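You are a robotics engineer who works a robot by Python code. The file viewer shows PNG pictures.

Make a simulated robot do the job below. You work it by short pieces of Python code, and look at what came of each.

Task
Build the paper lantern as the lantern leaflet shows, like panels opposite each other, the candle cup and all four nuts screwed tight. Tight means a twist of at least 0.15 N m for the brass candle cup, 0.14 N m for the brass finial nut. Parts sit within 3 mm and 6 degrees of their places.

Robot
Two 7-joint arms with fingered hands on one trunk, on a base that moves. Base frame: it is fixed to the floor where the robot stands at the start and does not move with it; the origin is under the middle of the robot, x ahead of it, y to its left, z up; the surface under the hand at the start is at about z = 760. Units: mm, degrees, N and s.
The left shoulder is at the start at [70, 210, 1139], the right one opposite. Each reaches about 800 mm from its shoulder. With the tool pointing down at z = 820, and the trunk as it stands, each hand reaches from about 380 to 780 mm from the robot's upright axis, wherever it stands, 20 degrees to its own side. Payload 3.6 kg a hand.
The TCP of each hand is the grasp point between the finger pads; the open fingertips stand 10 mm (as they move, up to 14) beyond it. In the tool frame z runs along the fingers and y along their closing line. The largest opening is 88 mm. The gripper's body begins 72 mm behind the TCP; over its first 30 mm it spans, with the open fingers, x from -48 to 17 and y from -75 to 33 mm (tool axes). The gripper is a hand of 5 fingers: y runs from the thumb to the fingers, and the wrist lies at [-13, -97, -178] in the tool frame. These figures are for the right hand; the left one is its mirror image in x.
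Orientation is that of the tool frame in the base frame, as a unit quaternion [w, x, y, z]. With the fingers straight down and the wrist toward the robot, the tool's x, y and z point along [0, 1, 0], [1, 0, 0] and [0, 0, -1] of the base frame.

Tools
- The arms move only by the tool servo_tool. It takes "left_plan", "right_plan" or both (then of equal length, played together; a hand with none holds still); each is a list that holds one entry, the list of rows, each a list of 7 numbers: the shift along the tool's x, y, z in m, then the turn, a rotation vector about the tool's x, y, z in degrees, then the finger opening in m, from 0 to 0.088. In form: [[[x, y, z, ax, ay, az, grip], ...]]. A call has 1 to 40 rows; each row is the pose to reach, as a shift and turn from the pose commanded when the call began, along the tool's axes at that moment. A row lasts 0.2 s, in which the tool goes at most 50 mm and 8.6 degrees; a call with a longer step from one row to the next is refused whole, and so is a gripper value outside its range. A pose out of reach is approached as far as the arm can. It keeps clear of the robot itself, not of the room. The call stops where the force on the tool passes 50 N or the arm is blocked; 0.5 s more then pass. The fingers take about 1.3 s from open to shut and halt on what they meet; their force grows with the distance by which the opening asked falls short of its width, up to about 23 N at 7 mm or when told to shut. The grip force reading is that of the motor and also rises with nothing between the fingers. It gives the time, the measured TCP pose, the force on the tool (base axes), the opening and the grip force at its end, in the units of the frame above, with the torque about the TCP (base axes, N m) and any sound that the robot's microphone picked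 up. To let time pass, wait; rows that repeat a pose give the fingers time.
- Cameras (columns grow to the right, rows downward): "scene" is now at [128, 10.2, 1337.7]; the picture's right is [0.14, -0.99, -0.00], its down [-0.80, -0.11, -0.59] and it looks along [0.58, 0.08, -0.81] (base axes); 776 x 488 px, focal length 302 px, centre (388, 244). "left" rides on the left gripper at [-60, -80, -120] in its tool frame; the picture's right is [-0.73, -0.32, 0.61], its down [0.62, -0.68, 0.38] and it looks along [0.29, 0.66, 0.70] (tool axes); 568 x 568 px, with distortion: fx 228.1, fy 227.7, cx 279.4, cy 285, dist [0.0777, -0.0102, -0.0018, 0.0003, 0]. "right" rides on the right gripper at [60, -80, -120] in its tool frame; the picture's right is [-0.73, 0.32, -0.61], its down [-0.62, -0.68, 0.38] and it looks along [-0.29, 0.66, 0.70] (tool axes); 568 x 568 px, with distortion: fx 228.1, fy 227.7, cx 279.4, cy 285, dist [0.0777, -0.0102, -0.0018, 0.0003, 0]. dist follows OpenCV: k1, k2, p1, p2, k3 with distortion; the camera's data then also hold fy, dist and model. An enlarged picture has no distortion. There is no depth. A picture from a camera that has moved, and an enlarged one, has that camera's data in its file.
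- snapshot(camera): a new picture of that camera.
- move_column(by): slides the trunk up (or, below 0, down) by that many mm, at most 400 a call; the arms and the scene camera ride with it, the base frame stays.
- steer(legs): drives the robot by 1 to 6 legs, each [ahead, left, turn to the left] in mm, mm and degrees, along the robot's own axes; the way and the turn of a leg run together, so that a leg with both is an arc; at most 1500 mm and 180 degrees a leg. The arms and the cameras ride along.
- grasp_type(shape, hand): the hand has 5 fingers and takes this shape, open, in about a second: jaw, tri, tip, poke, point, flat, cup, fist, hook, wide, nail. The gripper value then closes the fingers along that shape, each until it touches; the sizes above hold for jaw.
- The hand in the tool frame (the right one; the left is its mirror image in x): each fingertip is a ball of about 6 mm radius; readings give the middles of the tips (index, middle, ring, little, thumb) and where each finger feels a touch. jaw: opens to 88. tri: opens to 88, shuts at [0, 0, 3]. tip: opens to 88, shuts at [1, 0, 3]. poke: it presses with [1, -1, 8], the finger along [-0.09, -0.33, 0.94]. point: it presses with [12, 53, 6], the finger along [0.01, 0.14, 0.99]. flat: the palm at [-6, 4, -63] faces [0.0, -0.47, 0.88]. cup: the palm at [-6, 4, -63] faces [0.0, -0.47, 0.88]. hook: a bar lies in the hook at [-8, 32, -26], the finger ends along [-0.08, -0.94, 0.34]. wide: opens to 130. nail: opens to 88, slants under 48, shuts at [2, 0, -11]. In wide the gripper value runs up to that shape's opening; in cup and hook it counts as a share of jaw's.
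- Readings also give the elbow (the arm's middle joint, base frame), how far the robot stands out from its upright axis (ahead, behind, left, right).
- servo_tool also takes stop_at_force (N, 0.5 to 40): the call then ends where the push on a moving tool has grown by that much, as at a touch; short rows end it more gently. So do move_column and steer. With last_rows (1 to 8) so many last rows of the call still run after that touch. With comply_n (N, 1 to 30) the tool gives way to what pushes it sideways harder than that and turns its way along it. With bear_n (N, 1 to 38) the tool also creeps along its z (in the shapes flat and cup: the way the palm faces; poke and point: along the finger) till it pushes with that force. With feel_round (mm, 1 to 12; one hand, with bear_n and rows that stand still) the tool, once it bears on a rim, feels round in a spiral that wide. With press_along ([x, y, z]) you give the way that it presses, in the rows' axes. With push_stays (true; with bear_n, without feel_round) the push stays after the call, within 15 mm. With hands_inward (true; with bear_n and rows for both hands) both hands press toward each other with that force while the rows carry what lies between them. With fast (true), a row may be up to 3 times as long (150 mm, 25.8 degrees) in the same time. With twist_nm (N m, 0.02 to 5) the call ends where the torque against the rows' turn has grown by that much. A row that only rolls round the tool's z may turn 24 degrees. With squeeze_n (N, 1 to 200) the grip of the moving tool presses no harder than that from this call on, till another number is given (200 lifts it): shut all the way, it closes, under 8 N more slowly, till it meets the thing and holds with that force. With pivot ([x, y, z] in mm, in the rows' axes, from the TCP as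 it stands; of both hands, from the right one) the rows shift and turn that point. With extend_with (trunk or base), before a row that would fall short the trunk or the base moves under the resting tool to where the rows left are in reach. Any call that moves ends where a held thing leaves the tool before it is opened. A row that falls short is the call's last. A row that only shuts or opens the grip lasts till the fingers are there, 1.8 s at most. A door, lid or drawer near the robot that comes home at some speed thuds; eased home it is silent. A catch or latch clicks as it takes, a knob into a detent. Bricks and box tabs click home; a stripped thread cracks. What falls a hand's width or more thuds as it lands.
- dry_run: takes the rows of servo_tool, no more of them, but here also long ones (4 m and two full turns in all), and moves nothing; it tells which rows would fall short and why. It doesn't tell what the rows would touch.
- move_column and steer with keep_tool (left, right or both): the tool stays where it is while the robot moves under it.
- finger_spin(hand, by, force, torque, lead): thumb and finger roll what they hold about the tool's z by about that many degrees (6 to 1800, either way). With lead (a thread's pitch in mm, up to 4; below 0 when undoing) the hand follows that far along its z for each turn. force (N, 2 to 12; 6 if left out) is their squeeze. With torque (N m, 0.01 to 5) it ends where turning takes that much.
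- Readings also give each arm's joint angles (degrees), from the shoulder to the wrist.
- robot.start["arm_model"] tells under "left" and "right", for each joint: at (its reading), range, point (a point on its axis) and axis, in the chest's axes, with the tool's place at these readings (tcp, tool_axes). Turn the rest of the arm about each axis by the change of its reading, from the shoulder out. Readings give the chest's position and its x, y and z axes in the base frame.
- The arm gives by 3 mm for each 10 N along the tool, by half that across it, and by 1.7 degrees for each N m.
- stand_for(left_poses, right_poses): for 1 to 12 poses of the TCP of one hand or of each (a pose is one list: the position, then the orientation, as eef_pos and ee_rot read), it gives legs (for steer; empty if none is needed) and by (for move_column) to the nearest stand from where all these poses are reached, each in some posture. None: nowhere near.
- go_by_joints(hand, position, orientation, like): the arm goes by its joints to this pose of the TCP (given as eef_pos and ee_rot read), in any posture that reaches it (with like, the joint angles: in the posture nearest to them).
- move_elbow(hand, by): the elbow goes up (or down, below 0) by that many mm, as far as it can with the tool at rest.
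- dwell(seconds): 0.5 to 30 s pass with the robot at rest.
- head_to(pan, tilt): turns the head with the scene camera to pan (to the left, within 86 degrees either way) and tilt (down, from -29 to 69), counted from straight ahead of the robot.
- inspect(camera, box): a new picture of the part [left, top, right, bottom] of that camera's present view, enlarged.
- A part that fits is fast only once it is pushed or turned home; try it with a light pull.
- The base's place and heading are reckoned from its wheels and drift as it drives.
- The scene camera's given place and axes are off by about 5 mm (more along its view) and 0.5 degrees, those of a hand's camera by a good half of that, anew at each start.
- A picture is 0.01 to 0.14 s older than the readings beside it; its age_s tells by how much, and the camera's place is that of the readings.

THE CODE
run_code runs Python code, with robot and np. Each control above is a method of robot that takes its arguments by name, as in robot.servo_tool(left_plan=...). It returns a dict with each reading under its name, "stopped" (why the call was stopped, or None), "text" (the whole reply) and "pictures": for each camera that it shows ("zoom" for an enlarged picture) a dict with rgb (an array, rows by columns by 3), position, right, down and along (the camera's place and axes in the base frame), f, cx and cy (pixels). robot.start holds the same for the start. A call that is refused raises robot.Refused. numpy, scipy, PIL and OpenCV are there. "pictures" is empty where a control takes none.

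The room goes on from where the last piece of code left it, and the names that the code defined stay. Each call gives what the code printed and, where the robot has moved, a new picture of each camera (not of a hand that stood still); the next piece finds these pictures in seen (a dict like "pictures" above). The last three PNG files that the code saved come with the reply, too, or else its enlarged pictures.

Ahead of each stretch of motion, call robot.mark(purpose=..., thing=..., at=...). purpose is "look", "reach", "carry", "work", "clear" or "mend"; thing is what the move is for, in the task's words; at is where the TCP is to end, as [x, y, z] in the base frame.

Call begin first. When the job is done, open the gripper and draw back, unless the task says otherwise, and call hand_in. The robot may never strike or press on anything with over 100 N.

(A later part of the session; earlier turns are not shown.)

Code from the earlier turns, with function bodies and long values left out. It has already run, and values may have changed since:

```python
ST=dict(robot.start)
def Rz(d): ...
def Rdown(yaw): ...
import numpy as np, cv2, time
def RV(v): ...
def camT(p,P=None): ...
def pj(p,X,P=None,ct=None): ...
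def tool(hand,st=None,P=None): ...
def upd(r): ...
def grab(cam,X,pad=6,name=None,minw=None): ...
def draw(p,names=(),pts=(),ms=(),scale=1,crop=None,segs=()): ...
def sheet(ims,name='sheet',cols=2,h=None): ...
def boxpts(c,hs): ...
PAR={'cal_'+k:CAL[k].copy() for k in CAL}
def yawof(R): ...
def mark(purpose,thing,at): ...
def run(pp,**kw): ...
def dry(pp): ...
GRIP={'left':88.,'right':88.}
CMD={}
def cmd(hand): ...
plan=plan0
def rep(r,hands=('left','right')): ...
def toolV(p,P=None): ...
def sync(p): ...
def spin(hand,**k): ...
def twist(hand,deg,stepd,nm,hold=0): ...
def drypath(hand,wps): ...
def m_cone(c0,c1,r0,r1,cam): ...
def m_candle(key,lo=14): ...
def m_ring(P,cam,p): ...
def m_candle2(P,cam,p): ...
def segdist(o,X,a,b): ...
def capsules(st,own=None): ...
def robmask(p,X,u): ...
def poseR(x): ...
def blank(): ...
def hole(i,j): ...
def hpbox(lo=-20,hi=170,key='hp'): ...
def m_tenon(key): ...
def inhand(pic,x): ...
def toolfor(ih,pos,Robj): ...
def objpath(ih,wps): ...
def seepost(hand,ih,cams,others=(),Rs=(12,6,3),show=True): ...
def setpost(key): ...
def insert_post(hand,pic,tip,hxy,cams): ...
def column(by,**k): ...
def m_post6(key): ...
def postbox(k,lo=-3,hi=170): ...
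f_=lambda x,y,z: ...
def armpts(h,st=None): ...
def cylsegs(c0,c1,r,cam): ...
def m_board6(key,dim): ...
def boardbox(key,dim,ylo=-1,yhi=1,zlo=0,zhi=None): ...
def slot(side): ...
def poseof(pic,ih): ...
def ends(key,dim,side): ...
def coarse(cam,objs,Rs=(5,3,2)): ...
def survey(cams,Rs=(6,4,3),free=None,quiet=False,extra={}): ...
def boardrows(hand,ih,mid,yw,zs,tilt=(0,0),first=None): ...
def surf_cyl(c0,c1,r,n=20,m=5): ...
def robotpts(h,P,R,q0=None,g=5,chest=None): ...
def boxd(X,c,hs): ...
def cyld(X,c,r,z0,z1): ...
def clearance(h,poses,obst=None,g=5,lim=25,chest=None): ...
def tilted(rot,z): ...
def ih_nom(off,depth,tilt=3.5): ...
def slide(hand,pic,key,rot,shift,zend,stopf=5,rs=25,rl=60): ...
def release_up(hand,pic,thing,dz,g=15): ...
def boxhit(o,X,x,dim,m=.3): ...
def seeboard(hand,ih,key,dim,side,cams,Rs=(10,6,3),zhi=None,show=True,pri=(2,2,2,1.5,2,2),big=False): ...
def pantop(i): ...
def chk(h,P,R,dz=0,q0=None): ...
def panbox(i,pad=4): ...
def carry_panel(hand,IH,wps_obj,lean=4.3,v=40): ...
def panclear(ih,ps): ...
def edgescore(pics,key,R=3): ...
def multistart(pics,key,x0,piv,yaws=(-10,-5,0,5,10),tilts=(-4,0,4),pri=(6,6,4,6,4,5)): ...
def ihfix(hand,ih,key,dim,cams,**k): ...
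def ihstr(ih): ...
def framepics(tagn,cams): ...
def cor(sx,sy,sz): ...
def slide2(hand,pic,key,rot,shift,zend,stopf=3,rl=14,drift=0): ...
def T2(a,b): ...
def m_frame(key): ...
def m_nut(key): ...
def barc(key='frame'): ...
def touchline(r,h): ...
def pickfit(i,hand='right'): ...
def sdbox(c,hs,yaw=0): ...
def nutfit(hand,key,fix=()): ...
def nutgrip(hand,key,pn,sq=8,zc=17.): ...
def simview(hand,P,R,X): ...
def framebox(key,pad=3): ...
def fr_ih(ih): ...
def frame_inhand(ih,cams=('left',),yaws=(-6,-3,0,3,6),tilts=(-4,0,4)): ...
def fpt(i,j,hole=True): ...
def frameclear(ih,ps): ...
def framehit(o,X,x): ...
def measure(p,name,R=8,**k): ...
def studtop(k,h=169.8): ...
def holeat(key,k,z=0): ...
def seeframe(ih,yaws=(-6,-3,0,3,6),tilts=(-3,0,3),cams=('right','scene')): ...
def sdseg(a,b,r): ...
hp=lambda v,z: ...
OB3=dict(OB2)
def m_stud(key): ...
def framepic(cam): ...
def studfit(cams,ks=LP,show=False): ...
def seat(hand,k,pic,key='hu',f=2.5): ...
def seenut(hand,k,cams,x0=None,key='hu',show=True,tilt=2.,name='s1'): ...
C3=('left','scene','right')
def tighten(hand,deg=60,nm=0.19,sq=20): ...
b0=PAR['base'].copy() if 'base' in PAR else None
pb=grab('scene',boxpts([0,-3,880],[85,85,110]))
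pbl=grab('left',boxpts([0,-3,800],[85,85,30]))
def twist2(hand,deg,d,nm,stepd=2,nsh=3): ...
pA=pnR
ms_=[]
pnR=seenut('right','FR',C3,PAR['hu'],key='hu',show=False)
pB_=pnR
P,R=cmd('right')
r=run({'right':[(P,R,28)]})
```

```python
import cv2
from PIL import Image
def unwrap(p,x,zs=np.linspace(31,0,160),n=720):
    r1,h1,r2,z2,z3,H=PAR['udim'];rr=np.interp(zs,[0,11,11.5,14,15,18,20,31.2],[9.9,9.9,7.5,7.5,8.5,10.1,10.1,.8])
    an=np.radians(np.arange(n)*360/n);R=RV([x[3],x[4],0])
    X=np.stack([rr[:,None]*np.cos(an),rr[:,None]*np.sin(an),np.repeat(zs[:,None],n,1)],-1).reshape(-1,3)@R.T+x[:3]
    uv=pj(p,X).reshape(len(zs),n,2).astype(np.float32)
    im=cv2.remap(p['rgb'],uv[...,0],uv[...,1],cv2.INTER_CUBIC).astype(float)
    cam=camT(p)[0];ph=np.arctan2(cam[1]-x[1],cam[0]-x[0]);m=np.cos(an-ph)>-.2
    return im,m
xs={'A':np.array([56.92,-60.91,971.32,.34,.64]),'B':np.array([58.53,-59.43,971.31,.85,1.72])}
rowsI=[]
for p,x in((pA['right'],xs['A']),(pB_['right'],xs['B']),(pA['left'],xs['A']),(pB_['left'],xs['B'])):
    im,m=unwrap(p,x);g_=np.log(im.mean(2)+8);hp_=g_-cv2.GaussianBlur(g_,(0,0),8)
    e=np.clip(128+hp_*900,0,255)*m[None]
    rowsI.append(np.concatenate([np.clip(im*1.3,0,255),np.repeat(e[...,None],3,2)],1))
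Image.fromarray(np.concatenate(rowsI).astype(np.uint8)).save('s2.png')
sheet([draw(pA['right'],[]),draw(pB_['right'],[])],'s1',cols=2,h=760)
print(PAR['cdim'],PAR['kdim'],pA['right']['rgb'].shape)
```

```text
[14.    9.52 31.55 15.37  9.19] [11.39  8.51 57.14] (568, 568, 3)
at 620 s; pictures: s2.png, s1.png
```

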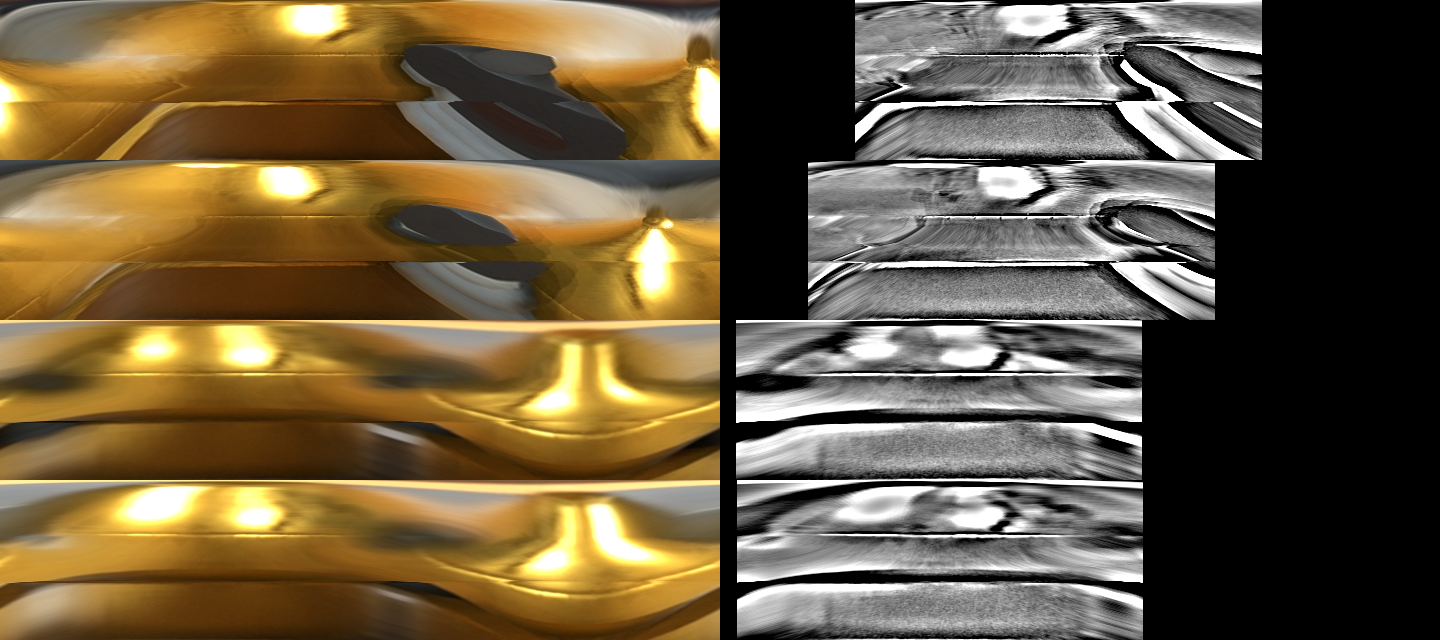

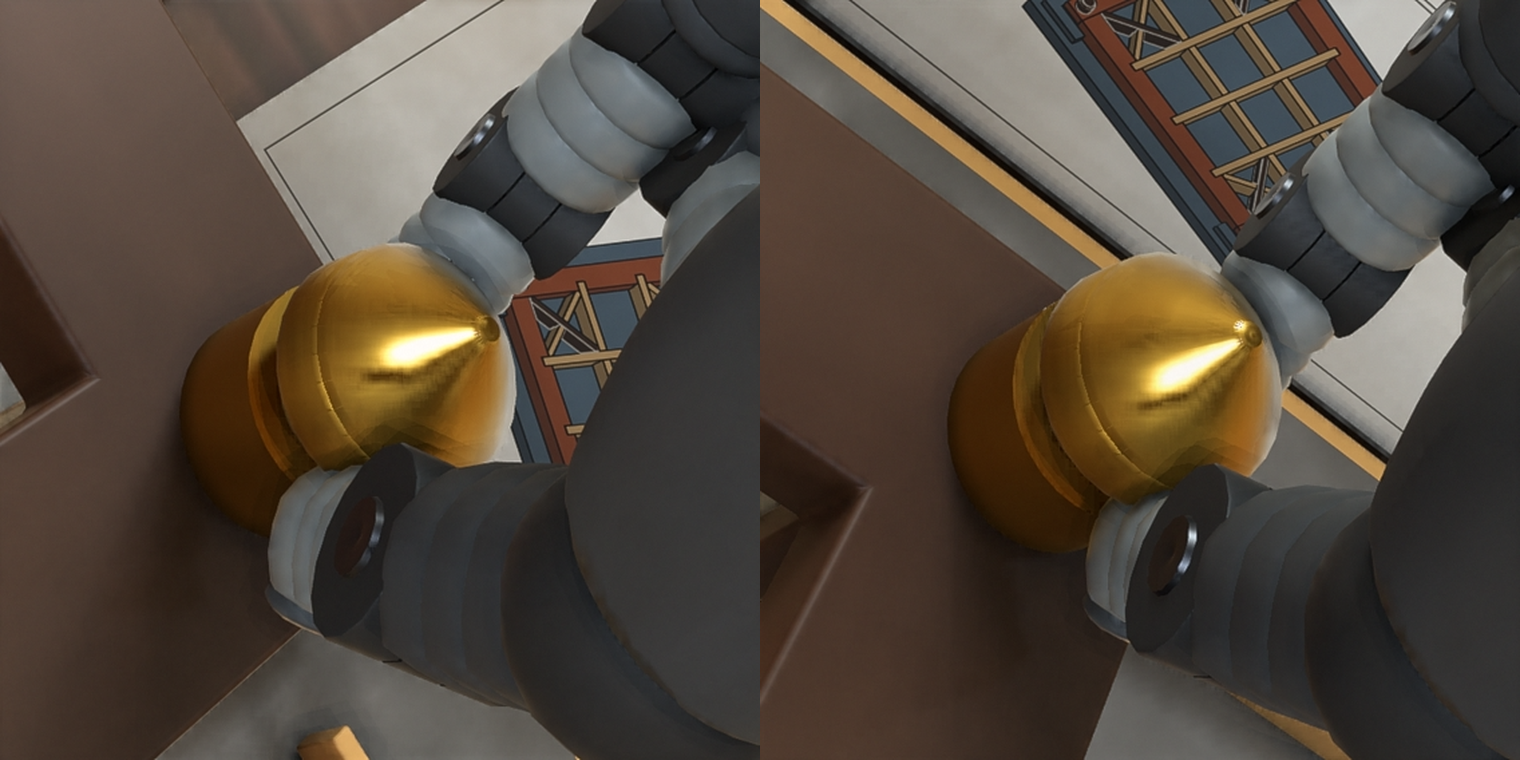

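```python
pnR=seenut('right','FR',C3,np.r_[57.5,-61,971.3,0,0],key='hu',show=False)
sync(pnR['right']);Rg=Rdown(80);g=PAR['hu'][:3]-Rg@np.array([.6,-.8,16.])
ps=plan('right',[(g,80,26)],v=20,w=8)
print(len(ps));mark('mend','far right finial nut',g)
r=run({'right':ps})
pnR=seenut('right','FR',C3,key='hu',show=False)
print(ST['right_fingertips'])
sheet([draw(pnR[c_],['hu']) for c_ in pnR],'s1',cols=3,h=420)
```

```text
hf [ -1.23  -3.14 959.73   0.12   0.21  -0.05] noise [[-0.61, -0.02, -0.63, -0.07, -0.08, -0.03], [-0.58, -0.11, 1.13, -0.01, 0.02, -0.11], [-0.58, -1.39, -1.79, 0.17, 0.12, 0.12]]
nut [ 57.58 -61.8  970.82   2.32   1.23] +- [0.08 0.07 0.09 0.34 0.3 ] tool [ 57.1 -63.3 988.8] in tool [ 1.5  0.5 18. ] nut-stud [ 0.21  0.28 -8.58] gap -0.24
visual-cmd [-0.88 -0.58  0.24] [ 0.16 -0.13  0.12]
12
t 623.2 stopped: None
  > left_touch: [[-1.4, 9.7, 2.8], -, -, -, [-1.2, -11.6, 1.3]]
  > right joints allow a turn about the tool's z of: [170.0, -70.0]
  right T [ 59.76 -62.02 985.7 ] yaw 80.0 z [-0.005, 0.003, -1.0] F [ 0.44  0.05 -0.5 ] M [ 0.03 -0.01  0.02] w 25.6 gf 0.1 q [90.2, 46.9, -103.1, 101.2, 103.9, -42.6, -26.8] chest z 1237.8
   read-cmd [ 1.45 -0.91 -1.12  0.2   0.3  -0.01]
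hf [ -1.34  -3.63 959.73  -0.06   0.21  -0.05] noise [[-0.85, 0.07, -0.35, 0.0, -0.02, 0.02], [-0.43, 0.28, 0.92, 0.03, 0.03, -0.06], [-0.27, 0.07, -0.04, 0.11, -0.02, -0.11]]
nut [ 57.25 -61.82 971.36   1.48   0.43] +- [0.05 0.07 0.05 0.39 0.29] tool [ 60.  -61.4 986. ] in tool [ 2.6 -1.  14.7] nut-stud [ 0.16  0.94 -8.04] gap 0.3
[[0.1, 19.7, 4.3], [-7.1, -2.4, -38.6], [-20.6, -5.7, -45.6], [-30.5, -6.9, -51.1], [-0.4, -20.1, 1.7]]
at 623 s; pictures: scene, right, s1.png
```

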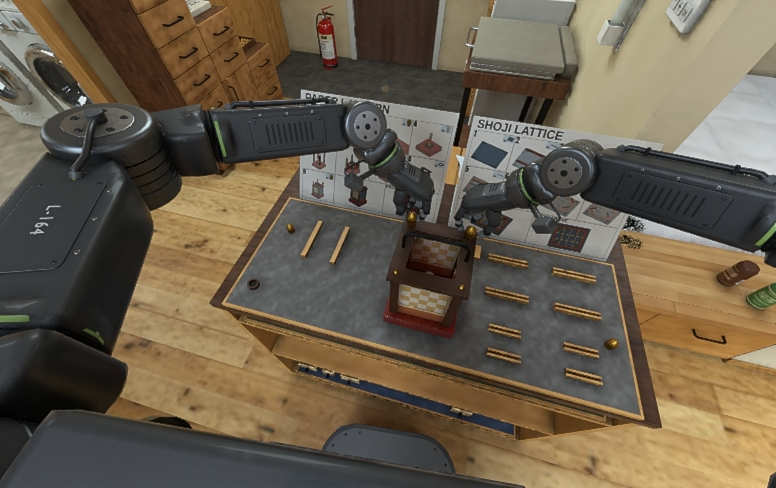

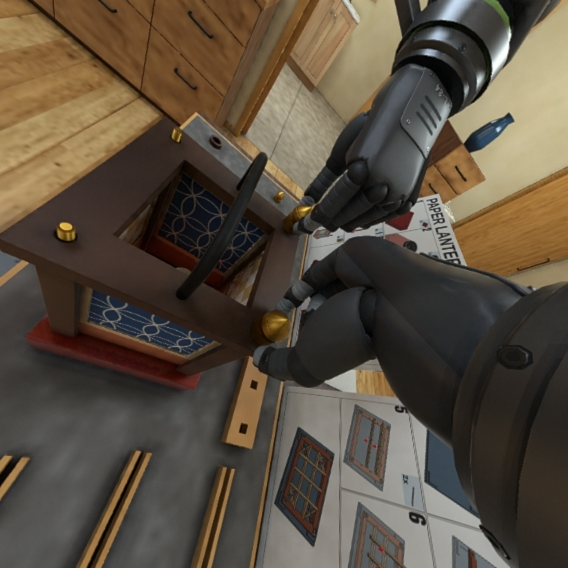

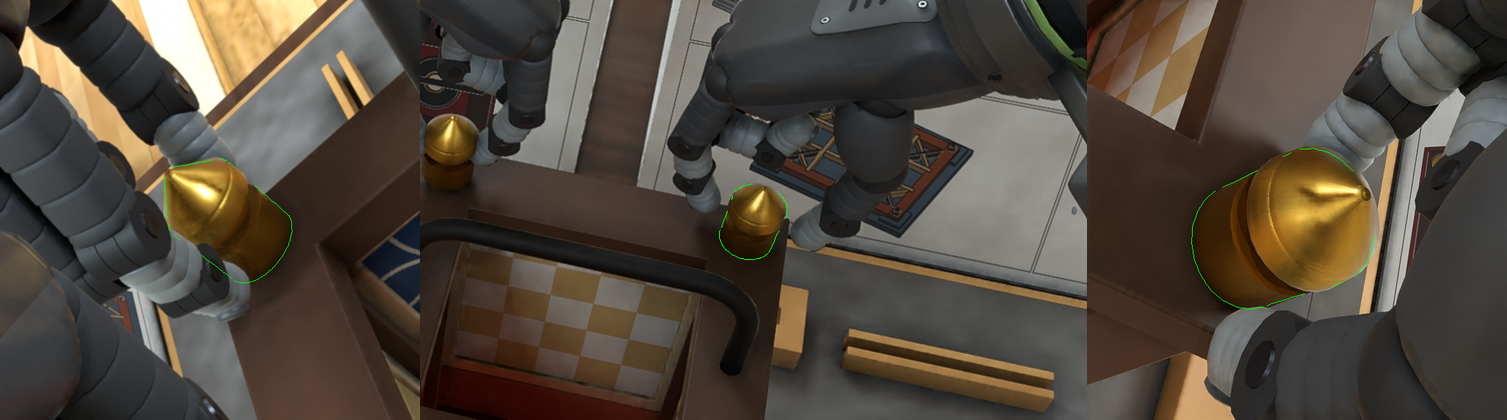

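```python
def centre(hand,pic,key,G=22,z=15.5,x=0.1,y=-.8):
    sync(pic);P,R=cmd(hand);sx=1 if hand=='right' else -1;Rg=Rdown(yawof(R));g=PAR[key][:3]-Rg@np.array([x*sx,y,z]);print('shift',(g-P).round(1))
    return run({hand:[(P+(g-P)*.6,Rg,G),(g,Rg,G)]})
mark('work','far right finial nut',toolV(pnR['right'])[0])
r=centre('right',pnR['right'],'hu')
r=spin('right',by=90,lead=1.25,force=12,torque=0.19)
print(r['text'])
```

```text
visual-cmd [ 1.69 -0.29 -0.8 ] [0.31 0.16 0.02]
shift [-2.5  0.4  0.8]
t 624.2 stopped: None
  > left_touch: [[-1.0, 9.4, 2.7], -, -, -, [-1.2, -11.0, 2.0]]
  > right joints allow a turn about the tool's z of: [170.0, -80.0]
  right T [ 57.65 -60.21 989.3 ] yaw 80.0 z [-0.005, -0.003, -1.0] F [0.11 0.6  0.  ] M [0.01 0.02 0.  ] w 21.7 gf 0.1 q [90.7, 46.8, -103.4, 102.0, 102.9, -42.7, -25.3] chest z 1237.8
   read-cmd [ 0.16  0.83  2.44 -0.16  0.28 -0.03]
t 642.5 stopped: None
  > left_mean force: [-0.33, 1.12, -0.7]
  > left_touch: [[-1.2, 8.6, 2.4], -, -, -, [0.3, -9.8, 2.3]]
  > right_mean force: [1.27, -0.67, 0.67]
  > fingers rolled: 90.0
  > strokes: 3
  right T [ 57.86 -60.82 987.5 ] yaw 39.7 z [-0.003, -0.005, -1.0] F [-0.6  -0.21  0.7 ] M [-0.03  0.02  0.  ] w 24.7 gf 0.0 q [78.8, 48.6, -89.6, 115.8, 55.5, -57.1, 43.0] chest z 1235.2
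[[-0.5, 17.4, 3.5], [-7.9, -3.6, -40.8], [-21.0, -5.7, -48.7], [-31.1, -7.1, -52.8], [-0.5, -18.1, 2.1]]
time_s: 642.5
left_eef_pos: [491.2, 67.3, 991.4]
left_ee_rot: [-0.002, 0.978, 0.211, 0.0]
left_wrist_force: [-0.3, 0.3, -0.9]
left_mean force: [-0.33, 1.12, -0.7]
left_moment: [-0.01, 0.0, 0.02]
left_width: 13.2
left_gripper_force: 8.2
left_shape: tip
left_fingertips: [[0.8, 12.3, 3.3], [6.3, -1.5, -49.1], [21.4, -3.7, -54.5], [30.4, -5.5, -59.3], [-1.4, -13.5, 3.6]]
left_touch: [[-1.2, 8.6, 2.4], -, -, -, [0.3, -9.8, 2.3]]
left_joint angles: [87.9, 28.6, -98.6, 85.5, 114.8, -51.7, -46.4]
left_elbow: [196.3, 276.4, 1223.5]
right_eef_pos: [529.3, -40.8, 987.5]
right_ee_rot: [0.0, 0.265, 0.964, -0.003]
right_wrist_force: [-0.5, -0.4, 0.7]
right_mean force: [1.27, -0.67, 0.67]
right_moment: [-0.04, 0.01, 0.0]
right_width: 24.7
right_gripper_force: 0.0
right_shape: tip
right_fingertips: [[-0.5, 17.4, 3.5], [-7.9, -3.6, -40.8], [-21.0, -5.7, -48.7], [-31.1, -7.1, -52.8], [-0.5, -18.1, 2.1]]
right_joint angles: [78.8, 48.6, -89.6, 115.8, 55.5, -57.1, 43.0]
right_elbow: [481.0, -423.0, 1194.3]
trunk travel left (down, up): [-773.0, 167.0]
robot x, y, heading: [31.4, -176.6, 26.9]
stands out: [591.0, 267.0, 401.0, 483.0]
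chest position: [34.6, -176.8, 1235.2]
chest axes: [[0.8927, 0.4506, -0.0034], [-0.4506, 0.8927, 0.0002], [0.0031, 0.0013, 1.0]]
head pan, tilt: [7.8, 53.9]
fingers rolled: 90.0
strokes: 3
at 643 s; pictures: scene, right
```

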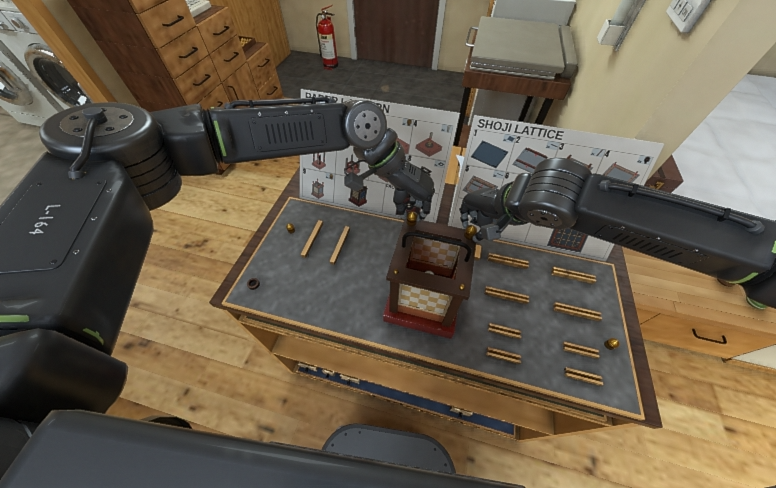

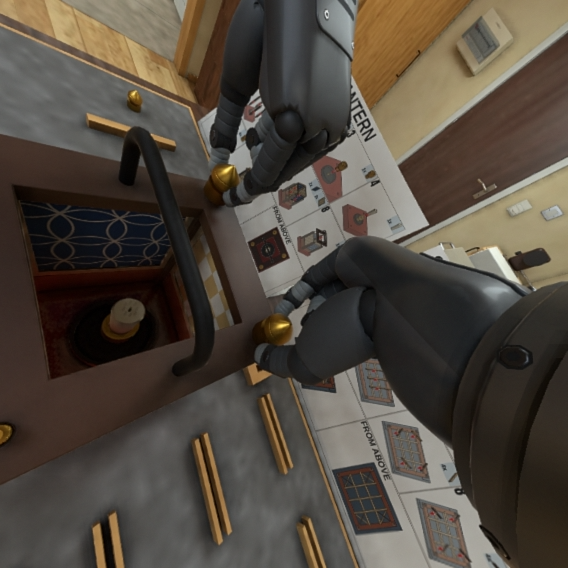

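```python
pnR=seenut('right','FR',C3,key='hu',show=False)
pnL=seenut('left','FL',C3,key='hv',show=False)
pq=grab('right',boxpts(holeat('hf','FR',0),[25,25,25]));pq2=grab('left',boxpts(holeat('hf','FR',8),[14,14,10]))
sheet([draw(pnR['right'],[]),draw(pnR['left'],[]),draw(pq2,[])],'s1',cols=3,h=560)
```

```text
hf [ -1.41  -3.88 959.73  -0.01   0.21  -0.05] noise [[-0.7, 0.22, -0.44, 0.03, -0.07, -0.01], [-0.18, 0.6, 1.13, 0.05, -0.0, -0.07], [-0.16, -1.21, 0.19, 0.02, -0.02, -0.02]]
nut [ 57.09 -61.97 971.54   0.34   0.65] +- [0.08 0.06 0.05 0.29 0.33] tool [ 57.8 -61.  986.7] in tool [-0.2 -1.1 15.2] nut-stud [ 0.03  1.   -7.86] gap 0.48
hf [ -1.45  -3.93 959.73  -0.01   0.21  -0.05] noise [[-0.64, 0.12, -0.43, 0.02, -0.08, 0.0], [-0.0, 0.68, 1.12, 0.06, -0.02, -0.06], [-0.18, -1.19, 0.12, 0.01, -0.02, -0.02]]
nut [ 56.24  53.69 976.11   2.44  -1.31] +- [0.04 0.07 0.06 0.32 0.28] tool [ 58.1  52.3 992.1] in tool [-1.7 -1.5 16. ] nut-stud [-1.01 -0.9  -3.29] gap 5.05
at 643 s; pictures: s1.png
```

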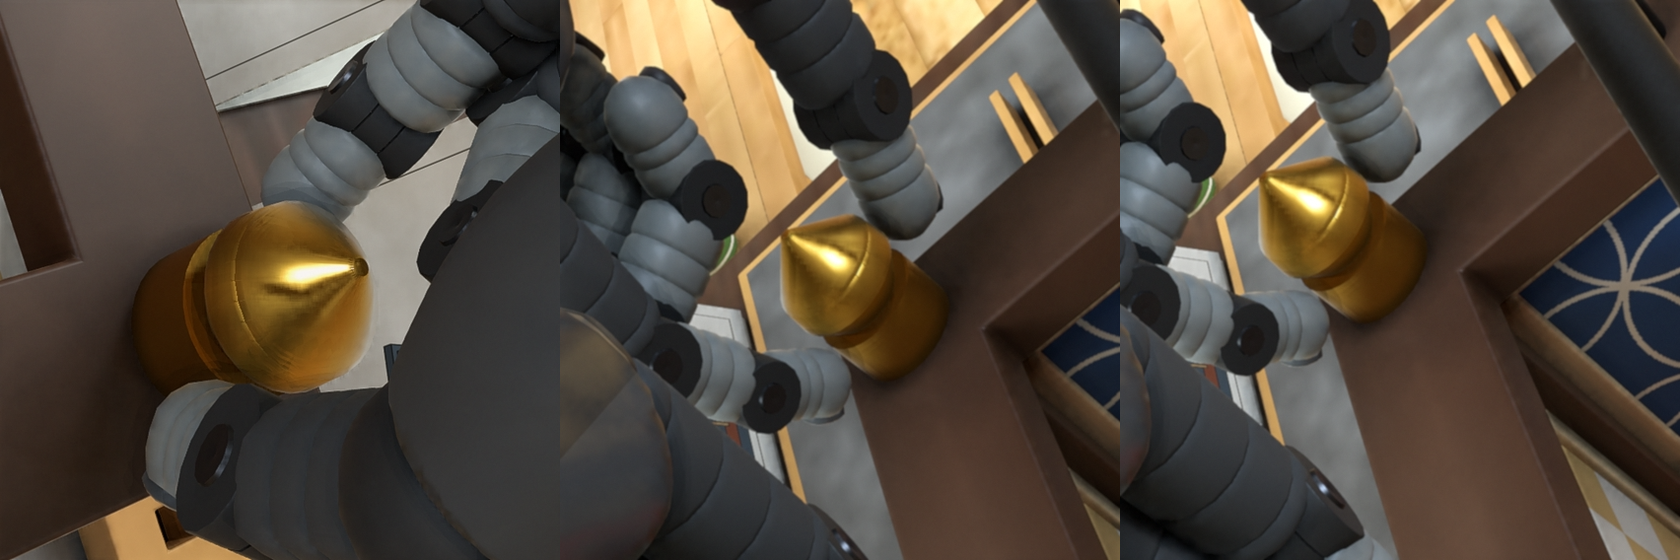

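```python
P,R=cmd('right')
r=run({'right':[(P,R,0)]*2},squeeze_n=200);print(ST['right_fingertips'],ST['right_moment'])
r=twist('right',18,3,0.165);print(ST['right_fingertips'],ST['right_moment'])
```

```text
t 644.2 stopped: None
  > left_mean force: [-0.2, 1.07, -0.85]
  > left_touch: [[-1.1, 9.2, 3.2], -, -, -, [-0.7, -10.7, 1.7]]
  > right_mean force: [0.26, -0.5, 0.21]
  > right_touch: [[0.8, 9.6, 3.2], -, -, -, [0.3, -10.2, 0.9]]
  > right joints allow a turn about the tool's z of: [130.0, -110.0]
  right T [ 57.95 -60.85 987.6 ] yaw 39.6 z [0.0, -0.003, -1.0] F [ 0.69 -0.46  0.4 ] M [ 0.1  -0.09 -0.01] w 15.6 gf 23.1 q [78.7, 48.8, -89.5, 115.9, 55.2, -56.9, 43.2] chest z 1235.3
   read-cmd [ 0.09 -0.03  0.1   0.12 -0.23 -0.11]
[[1.4, 11.4, 1.4], [-7.2, -2.8, -47.0], [-20.9, -6.3, -52.7], [-29.8, -6.5, -57.1], [1.6, -13.1, 1.8]] [0.12, -0.05, -0.01]
t 646.0 stopped: None
  > left_touch: [[-1.1, 10.3, 2.3], -, -, -, [-0.3, -9.3, 1.2]]
  > right_touch: [[1.0, 10.0, 1.9], -, -, -, [-2.5, -10.5, -0.1]]
  > right joints allow a turn about the tool's z of: [110.0, -140.0]
  right T [ 57.38 -60.65 987.5 ] yaw 22.1 z [0.004, -0.001, -1.0] F [-1.4   1.45 -0.1 ] M [ 0.12 -0.12  0.07] w 14.6 gf 22.9 q [76.6, 45.6, -87.9, 118.8, 44.7, -70.0, 65.1] chest z 1235.2
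   read-cmd [-0.47  0.17  0.    0.21 -0.44  0.33]
turned 17.561368128220145
[[1.4, 11.4, 1.4], [-6.6, -2.0, -48.6], [-19.9, -3.8, -54.9], [-31.0, -4.7, -59.2], [-3.1, -12.5, 2.0]] [0.15, -0.07, 0.07]
at 646 s; pictures: scene, right
```

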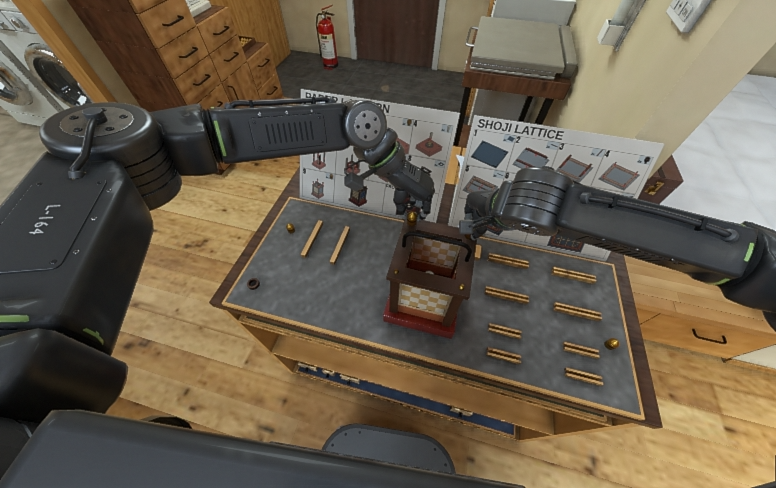

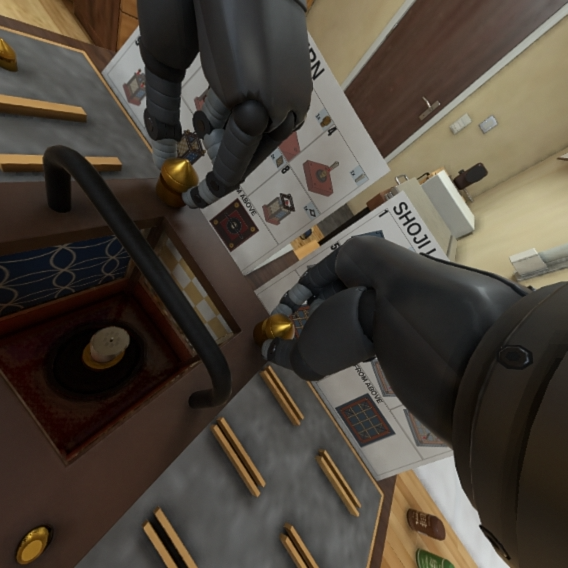

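```python
def watch(hand,n=4):
    for i in range(n):
        r=upd(robot.dwell(seconds=0.5));ft=ST[hand+'_fingertips']
        print(ST['time_s'],'w',ST[hand+'_width'],'gf',ST[hand+'_gripper_force'],'M',ST[hand+'_moment'],'F',ST[hand+'_mean force'],ft[0],ft[4],r.get(hand+'_touch'))
watch('right')
```

```text
646.5 w 14.6 gf 23.0 M [0.11, -0.05, 0.11] F [-0.62, 0.62, -0.26] [1.4, 11.4, 1.4] [-3.1, -12.5, 2.0] [[1.1, 10.0, 2.1], None, None, None, [-1.3, -9.9, -0.1]]
647.0 w 14.6 gf 22.9 M [0.13, -0.04, 0.11] F [-0.04, 0.49, -0.26] [1.4, 11.4, 1.4] [-1.6, -12.6, 1.7] [[1.2, 9.9, 0.9], None, None, None, [-1.7, -9.7, -0.1]]
647.5 w 14.7 gf 23.1 M [0.11, -0.06, 0.15] F [-0.24, -0.01, -0.09] [1.4, 11.4, 1.4] [-1.6, -12.6, 1.7] [[1.3, 9.8, 2.2], None, None, None, [-1.4, -10.5, 0.0]]
648.0 w 14.5 gf 22.1 M [0.08, -0.08, 0.19] F [-0.29, -0.28, 0.03] [1.4, 11.4, 1.4] [-0.6, -13.1, 2.0] [[0.9, 9.6, 2.3], None, None, None, [-0.8, -9.8, 0.1]]
at 648 s; pictures: scene
```

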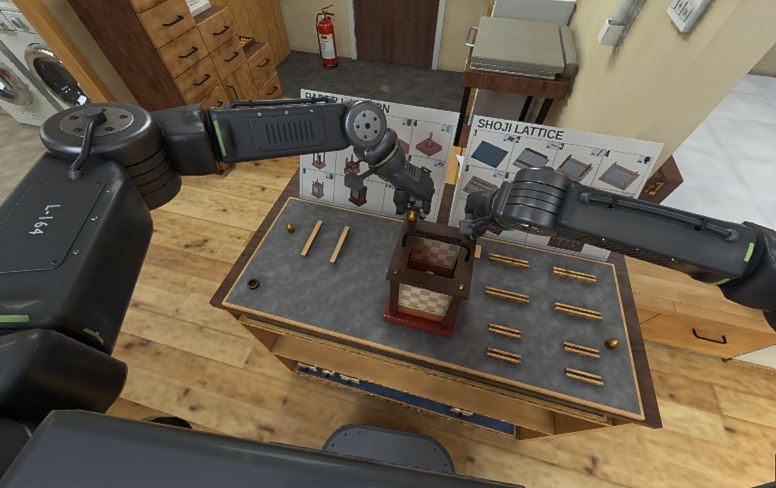

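```python
watch('right',2)
```

```text
648.5 w 14.5 gf 22.8 M [0.11, -0.12, 0.16] F [0.01, -0.71, 0.05] [1.4, 11.4, 1.4] [-0.6, -13.1, 2.0] [[0.8, 9.7, 1.8], None, None, None, [-1.0, -9.8, 0.1]]
649.0 w 14.5 gf 22.9 M [0.11, -0.06, 0.16] F [0.2, -0.4, -0.3] [1.4, 11.4, 1.4] [-0.6, -13.1, 2.0] [[0.6, 10.7, 2.4], None, None, None, [-1.0, -10.2, 0.1]]
at 649 s; pictures: scene
```

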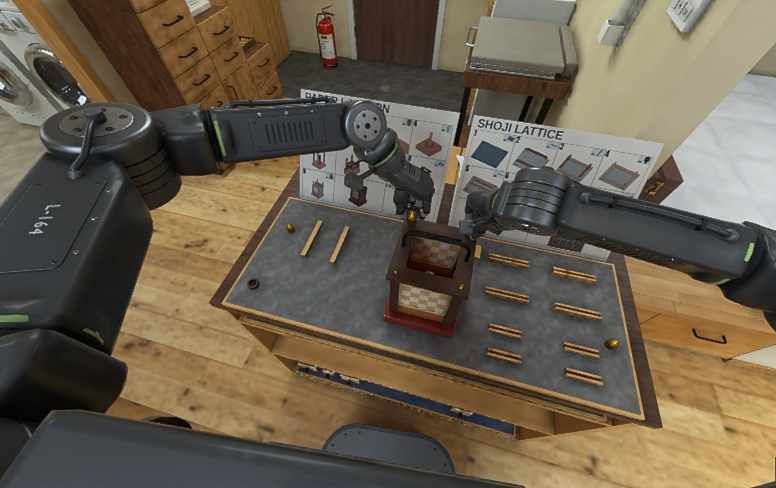

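```python
r=twist('right',8,1,0.06);print(ST['right_fingertips'],ST['right_moment'])
watch('right',3)
```

```text
t 651.3 stopped: None
  > left_touch: [[-1.7, 9.1, 3.0], -, -, -, [-1.2, -9.3, 1.6]]
  > right_touch: [[0.8, 10.5, 2.0], -, -, -, [1.0, -10.8, 0.3]]
  > right joints allow a turn about the tool's z of: [110.0, -140.0]
  right T [ 57.82 -60.91 987.4 ] yaw 14.3 z [0.004, -0.002, -1.0] F [-1.38 -2.69 -0.3 ] M [ 0.07 -0.11  0.23] w 14.6 gf 23.1 q [83.4, 43.5, -95.5, 119.1, 44.3, -72.6, 76.9] chest z 1232.9
   read-cmd [-0.03 -0.09 -0.1   0.19 -0.43  0.54]
turned 7.791860213521538
[[1.4, 11.4, 1.4], [-6.6, -2.0, -48.6], [-19.9, -3.8, -54.9], [-31.0, -4.7, -59.2], [1.8, -12.5, 1.7]] [0.1, -0.08, 0.23]
651.8 w 14.6 gf 23.1 M [0.09, -0.09, 0.17] F [-0.27, -2.35, -0.43] [1.4, 11.4, 1.4] [1.8, -12.5, 1.7] [[0.6, 10.1, 1.7], None, None, None, [1.3, -10.0, -0.7]]
652.3 w 14.6 gf 22.9 M [0.06, -0.08, 0.19] F [-0.07, -2.24, 0.31] [1.4, 11.4, 1.4] [1.8, -12.5, 1.7] [[1.4, 10.3, 1.2], None, None, None, [2.1, -9.8, -0.3]]
652.9 w 14.6 gf 22.8 M [0.09, -0.1, 0.16] F [-0.69, -2.46, -0.01] [1.4, 11.4, 1.4] [1.8, -12.5, 1.7] [[0.8, 10.9, 1.7], None, None, None, [1.0, -11.1, 0.3]]
at 653 s; pictures: scene, right
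```

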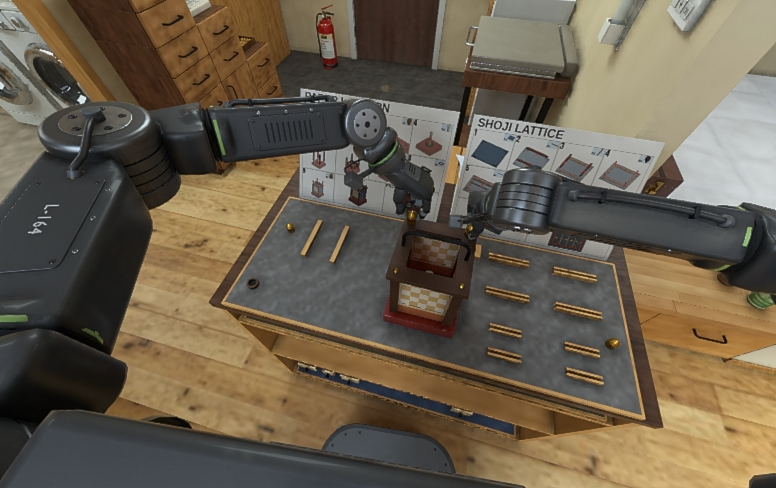

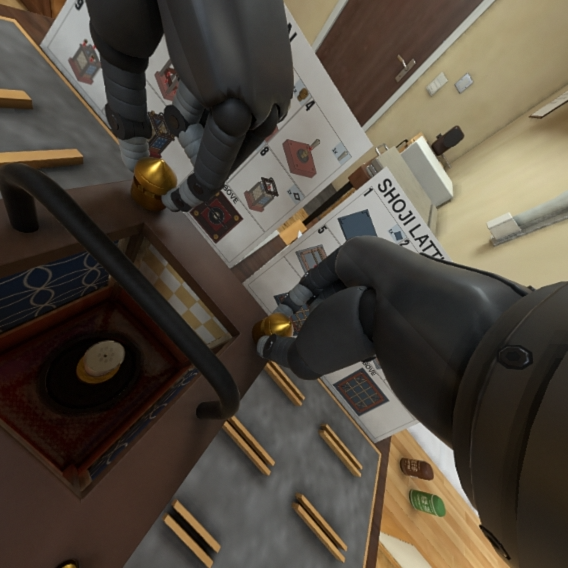

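```python
pnL=seenut('left','FL',('left','right'),key='hv',show=False)
sync(pnL['left']);P,R=cmd('left');Rg=Rdown(yawof(R));ax=PAR['sFL'][:2]*.5+PAR['hv'][:2]*.5
gL=np.r_[ax,975.3]-Rg@np.array([-.2,-.9,15.8]);print(gL-P)
CMD['right']=tool('right');Pr,Rr=cmd('right')
tR=PAR['nR'][:3]+[0,0,16.5+45]
ps=[(Pr,Rr,34)]+plan('right',[(Pr+[0,-8,14],15,36),([50,-125,1005],15,36),([12,-360,890],15,36),(tR,15,36)],v=36)
psL=[(P,R,22),(P,R,22),(P+(gL-P)*.5,Rg,22)]+[(gL,Rg,22)]*(len(ps)-3)
OB3['nFR']=sdseg([57.2,-61.8,975],[57.2,-61.8,993],10)
clearance('right',[(p[0],p[1]) for p in ps[1:]],OB3,g=36,lim=30)
print([p[0].round().tolist() for p in ps],[p[2] for p in ps]);d_=dry({'right':ps,'left':psL})
```

```text
hf [ -1.45  -3.93 959.73  -0.01   0.21  -0.05] noise [[-0.49, -1.28, -0.28, -0.18, -0.08, -0.2], [0.56, -0.75, 0.79, 0.15, -0.01, -0.19]]
nut [ 56.08  53.29 975.91   0.63  -0.74] +- [0.04 0.05 0.05 0.23 0.22] tool [ 57.8  52.2 992.2] in tool [-1.6 -1.2 16.3] nut-stud [-1.17 -1.29 -3.49] gap 4.85
visual-cmd [-0.25 -1.22 -0.41] [ 0.   -0.07  0.39]
[-0.85  0.89 -1.09]
ik [  68.   88. -111.  103.   47.  -13.   39.] 0.0 {'fingers-nFR': 7, 'thumb-nFR': 11, 'thumb-legR': 16, 'thumb-frame': 17, 'thumb-bar': 20, 'fingers-FR': 21, 'fingers-frame': 21, 'thumb-FR': 24}
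[[58.0, -61.0, 987.0], [57.0, -68.0, 995.0], [54.0, -94.0, 1003.0], [50.0, -127.0, 1002.0], [45.0, -157.0, 989.0], [40.0, -187.0, 975.0], [35.0, -217.0, 960.0], [30.0, -246.0, 946.0], [26.0, -276.0, 931.0], [21.0, -306.0, 916.0], [16.0, -336.0, 902.0], [11.0, -364.0, 885.0], [6.0, -388.0, 862.0], [2.0, -410.0, 841.0], [1.0, -418.0, 833.0]] [34, np.float64(24.967570921896176), np.float64(36.0), np.float64(36.0), np.float64(36.0), np.float64(36.0), np.float64(36.0), np.float64(36.0), np.float64(36.0), np.float64(36.0), np.float64(36.0), np.float64(36.0), np.float64(36.0), np.float64(36.0), np.float64(36.0)]
dry: every row is in reach
left fingertips at the last pose, as now bent (base frame): [[494.0, 57.0, 988.0], [495.0, 73.0, 1040.0], [507.0, 81.0, 1046.0], [515.0, 86.0, 1050.0], [483.0, 81.0, 988.0]]
right fingertips at the last pose, as now bent (base frame): [[598.0, -391.0, 833.0], [592.0, -405.0, 884.0], [598.0, -418.0, 890.0], [603.0, -427.0, 894.0], [578.0, -405.0, 833.0]]
at 653 s; pictures: scene, 3275_zoom.png, 3276_zoom.png, 3277_zoom.png
```

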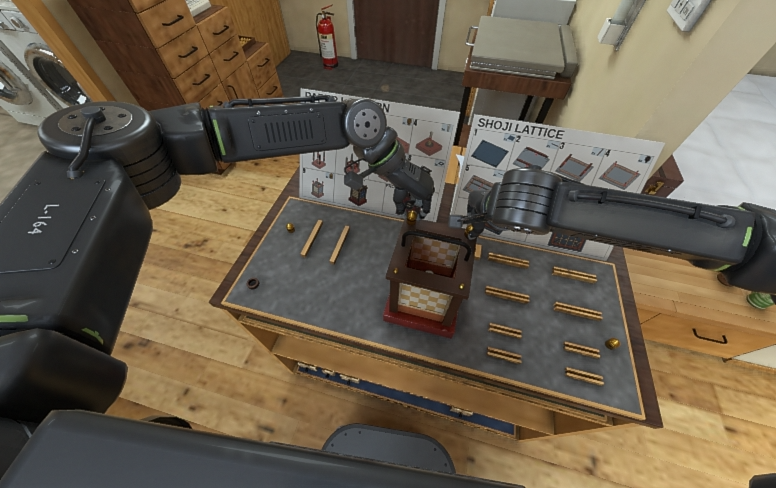

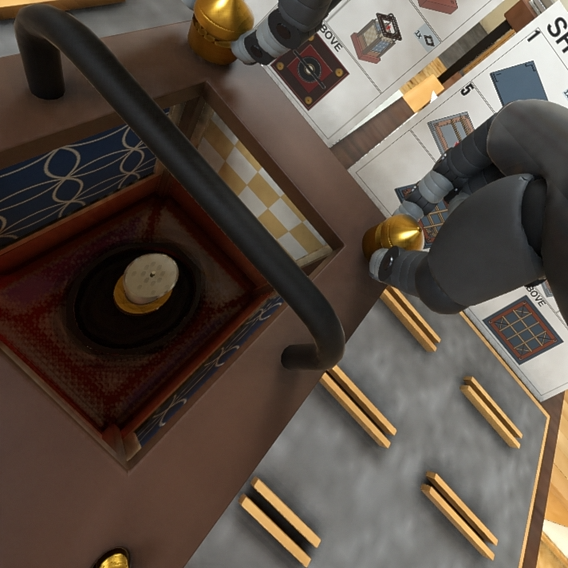

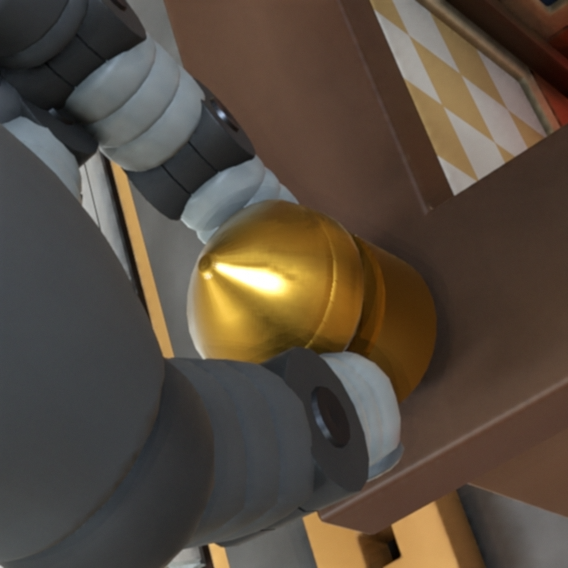

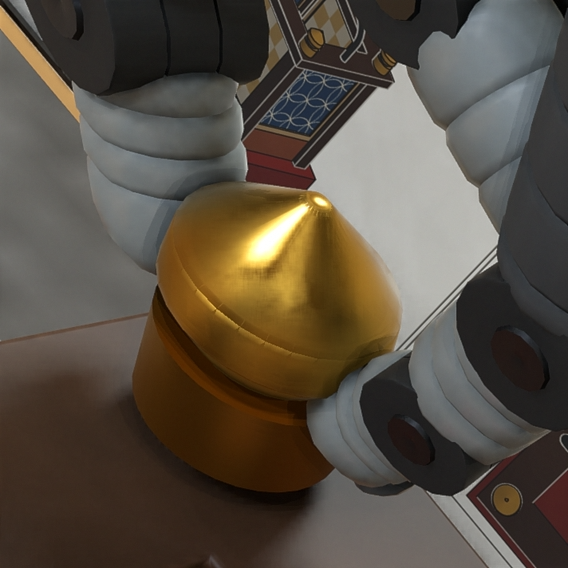

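```python
ps=[(p[0],p[1],36) for p in ps]
mark('reach','finial nut at the right edge',tR)
r=run({'right':ps,'left':psL})
pr_=nutfit('right','nR')
pnL=seenut('left','FL',('left','scene'),key='hv',show=False)
sheet([draw(pr_,['nR'])]+[draw(pnL[c_],['hv']) for c_ in pnL],'s1',cols=3,h=420)
```

```text
t 658.0 stopped: None
  > left joints allow a turn about the tool's z of: [50.0, -30.0]
  > right joints allow a turn about the tool's z of: [0.0, 0.0]
  right T [  -5.37 -418.88  835.9 ] yaw 14.3 z [-0.004, -0.004, -1.0] F [-0.17 -0.47  0.6 ] M [-0.03 -0.04  0.01] w 36.9 gf 0.1 q [63.6, 89.2, -107.2, 103.7, 43.5, -14.3, 42.6] chest z 1235.6
  left T [ 56.93  54.74 991.4 ] yaw -85.2 z [0.003, -0.006, -1.0] F [-0.88  0.52 -0.2 ] M [ 0.04  0.02 -0.03] w 21.4 gf 0.0 q [87.4, 29.2, -98.3, 85.7, 115.0, -51.5, -47.1] chest z 1235.6
   read-cmd [-5.99 -1.08  2.8  -0.23  0.25 -0.73]
   read-cmd [-0.02  1.68  0.3  -0.37 -0.18 -0.39]
nut [   0.74 -417.88  771.6     0.      0.  ] score [30, 30, 30, 30, 30, 30, 6, 5, 2] tool [  -3.89 -419.56  835.98] in tool [ 0.77  5.28 64.35]
hf [ -1.12  -3.26 959.73  -0.32   0.21  -0.05] noise [[-0.51, -0.9, 0.35, -0.03, 0.03, -0.06], [0.39, 0.78, 0.85, 0.08, -0.04, -0.05]]
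nut [ 56.73  53.87 975.49   0.03   0.57] +- [0.09 0.11 0.18 0.63 0.55] tool [ 56.7  53.4 991.6] in tool [ 0.  -0.5 16.1] nut-stud [-1.16 -1.07 -3.91] gap 4.43
at 658 s; pictures: scene, right, left, s1.png
```

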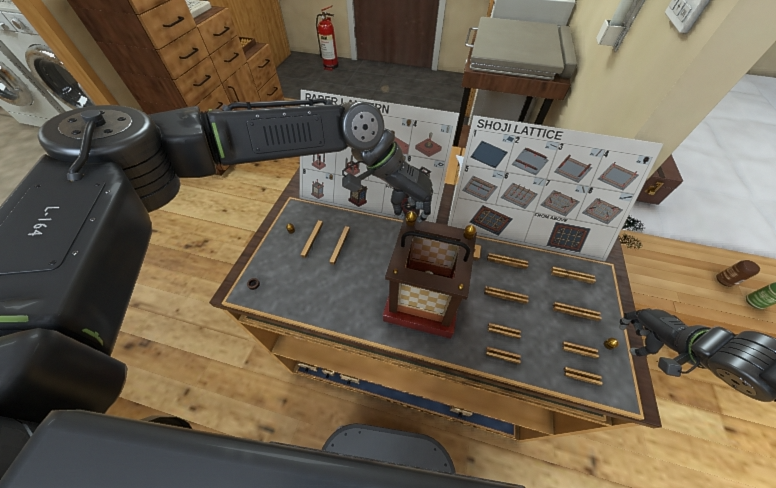

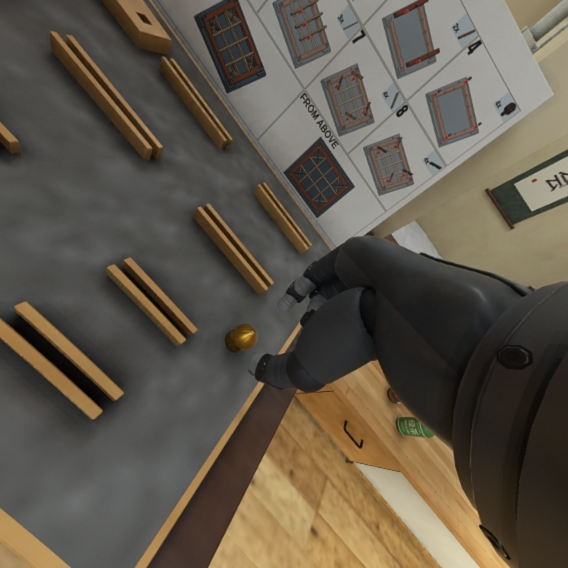

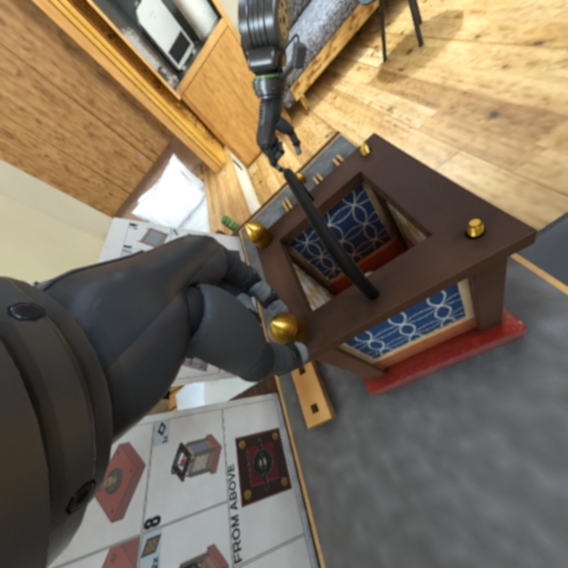

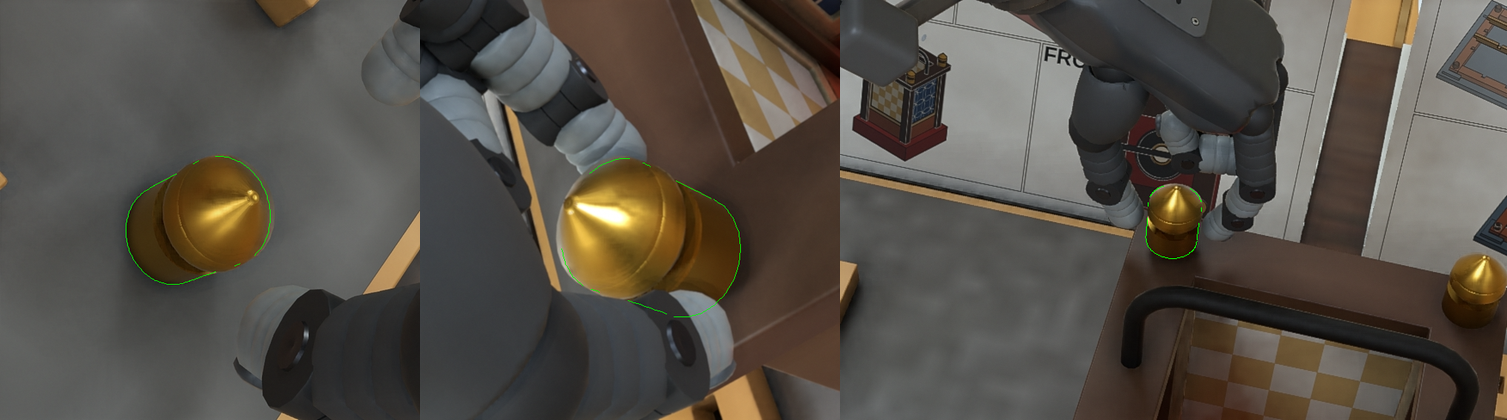

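```python
am=robot.start['arm_model']['right'];print({k:(v if k in('range',) else None) for k,v in am.items()} if isinstance(am,dict) else type(am))
try:print([j['range'] for j in am['joints']])
except Exception as e:print(e,am.keys())
print(ST['right_elbow'],ST['right_joint angles'])
CMD0=CMD['right']
sync(pr_);P,R=cmd('right');Rg=Rdown(25);g=PAR['nR'][:3]-Rg@np.array([.4,-.6,16.]);print(g-P)
print(r['text'][-600:])
```

```text
{'at': None, 'range': [[-66.0, 170.0], [-23.0, 147.0], [-147.0, 147.0], [2.0, 144.0], [-164.0, 164.0], [-81.0, 81.0], [-172.0, 172.0]], 'point': None, 'axis': None, 'slides': None, 'tcp': None, 'tool_axes': None}
'joints' dict_keys(['at', 'range', 'point', 'axis', 'slides', 'tcp', 'tool_axes'])
[346.7, -593.8, 1213.4] [63.6, 89.2, -107.2, 103.7, 43.5, -14.3, 42.6]
visual-cmd [-4.5  -1.76  2.88] [-0.32  0.27 -0.89]
[  5.34   1.57 -48.38]
3], [-7.1, -3.1, -40.4], [-21.2, -6.0, -46.1], [-30.4, -7.2, -51.9], [-0.4, -24.9, 2.2]]
right_joint angles: [63.6, 89.2, -107.2, 103.7, 43.5, -14.3, 42.6]
right_elbow: [346.7, -593.8, 1213.4]
left joints allow a turn about the tool's z of: [50.0, -30.0]
right joints allow a turn about the tool's z of: [0.0, 0.0]
trunk travel left (down, up): [-773.0, 167.0]
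robot x, y, heading: [31.4, -176.7, 26.9]
stands out: [590.0, 267.0, 403.0, 580.0]
chest position: [33.7, -177.0, 1235.6]
chest axes: [[0.8927, 0.4506, -0.0025], [-0.4506, 0.8927, 0.0012], [0.0027, 0.0001, 1.0]]
head pan, tilt: [7.8, 53.9]
at 658 s; pictures: none, as the robot has not moved
```

```python
for yw in(15,30,45):clearance('right',[(P,R),(g,Rdown(yw))],OB3,g=36,lim=20)
Rg=Rdown(30);g=PAR['nR'][:3]-Rg@np.array([.4,-.6,16.]);h=P[2]-g[2]
ps=[(g+[0,0,h*f],Rdown(yawof(R)+(30-yawof(R))*a),36) for f,a in((.85,.25),(.55,.55),(.25,.85),(.05,1),(0,1))]
mark('reach','finial nut at the right edge',g)
r=run({'right':ps})
pr_=nutfit('right','nR')
```

```text
ik [  54.   82. -104.   95.   24.   -9.   62.] 0.1 {'thumb-table': 9, 'fingers-table': 10}
ik [ 49.  81. -97.  89. 130.  -9. -56.] 0.1 {'thumb-table': 9, 'fingers-table': 10}
ik [ 48.  79. -94.  82. 146. -22. -85.] 0.0 {'thumb-table': 9, 'fingers-table': 10}
t 659.7 stopped: None
  > right joints allow a turn about the tool's z of: [0.0, -140.0]
  right T [   0.63 -416.02  786.5 ] yaw 30.2 z [-0.006, 0.002, -1.0] F [0.23 0.34 0.5 ] M [ 0.01 -0.    0.  ] w 36.9 gf 0.1 q [48.3, 81.2, -96.5, 89.4, 130.4, -8.9, -56.7] chest z 1235.6
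   read-cmd [-0.83  1.91 -1.1   0.13  0.34  0.23]
nut [   1.06 -419.43  771.6     0.      0.  ] score [32, 32, 32, 30, 6, 5, 5, 3, 3] tool [   1.   -417.88  786.72] in tool [-1.42 -0.7  15.12]
at 660 s; pictures: scene, right, s1.png
```

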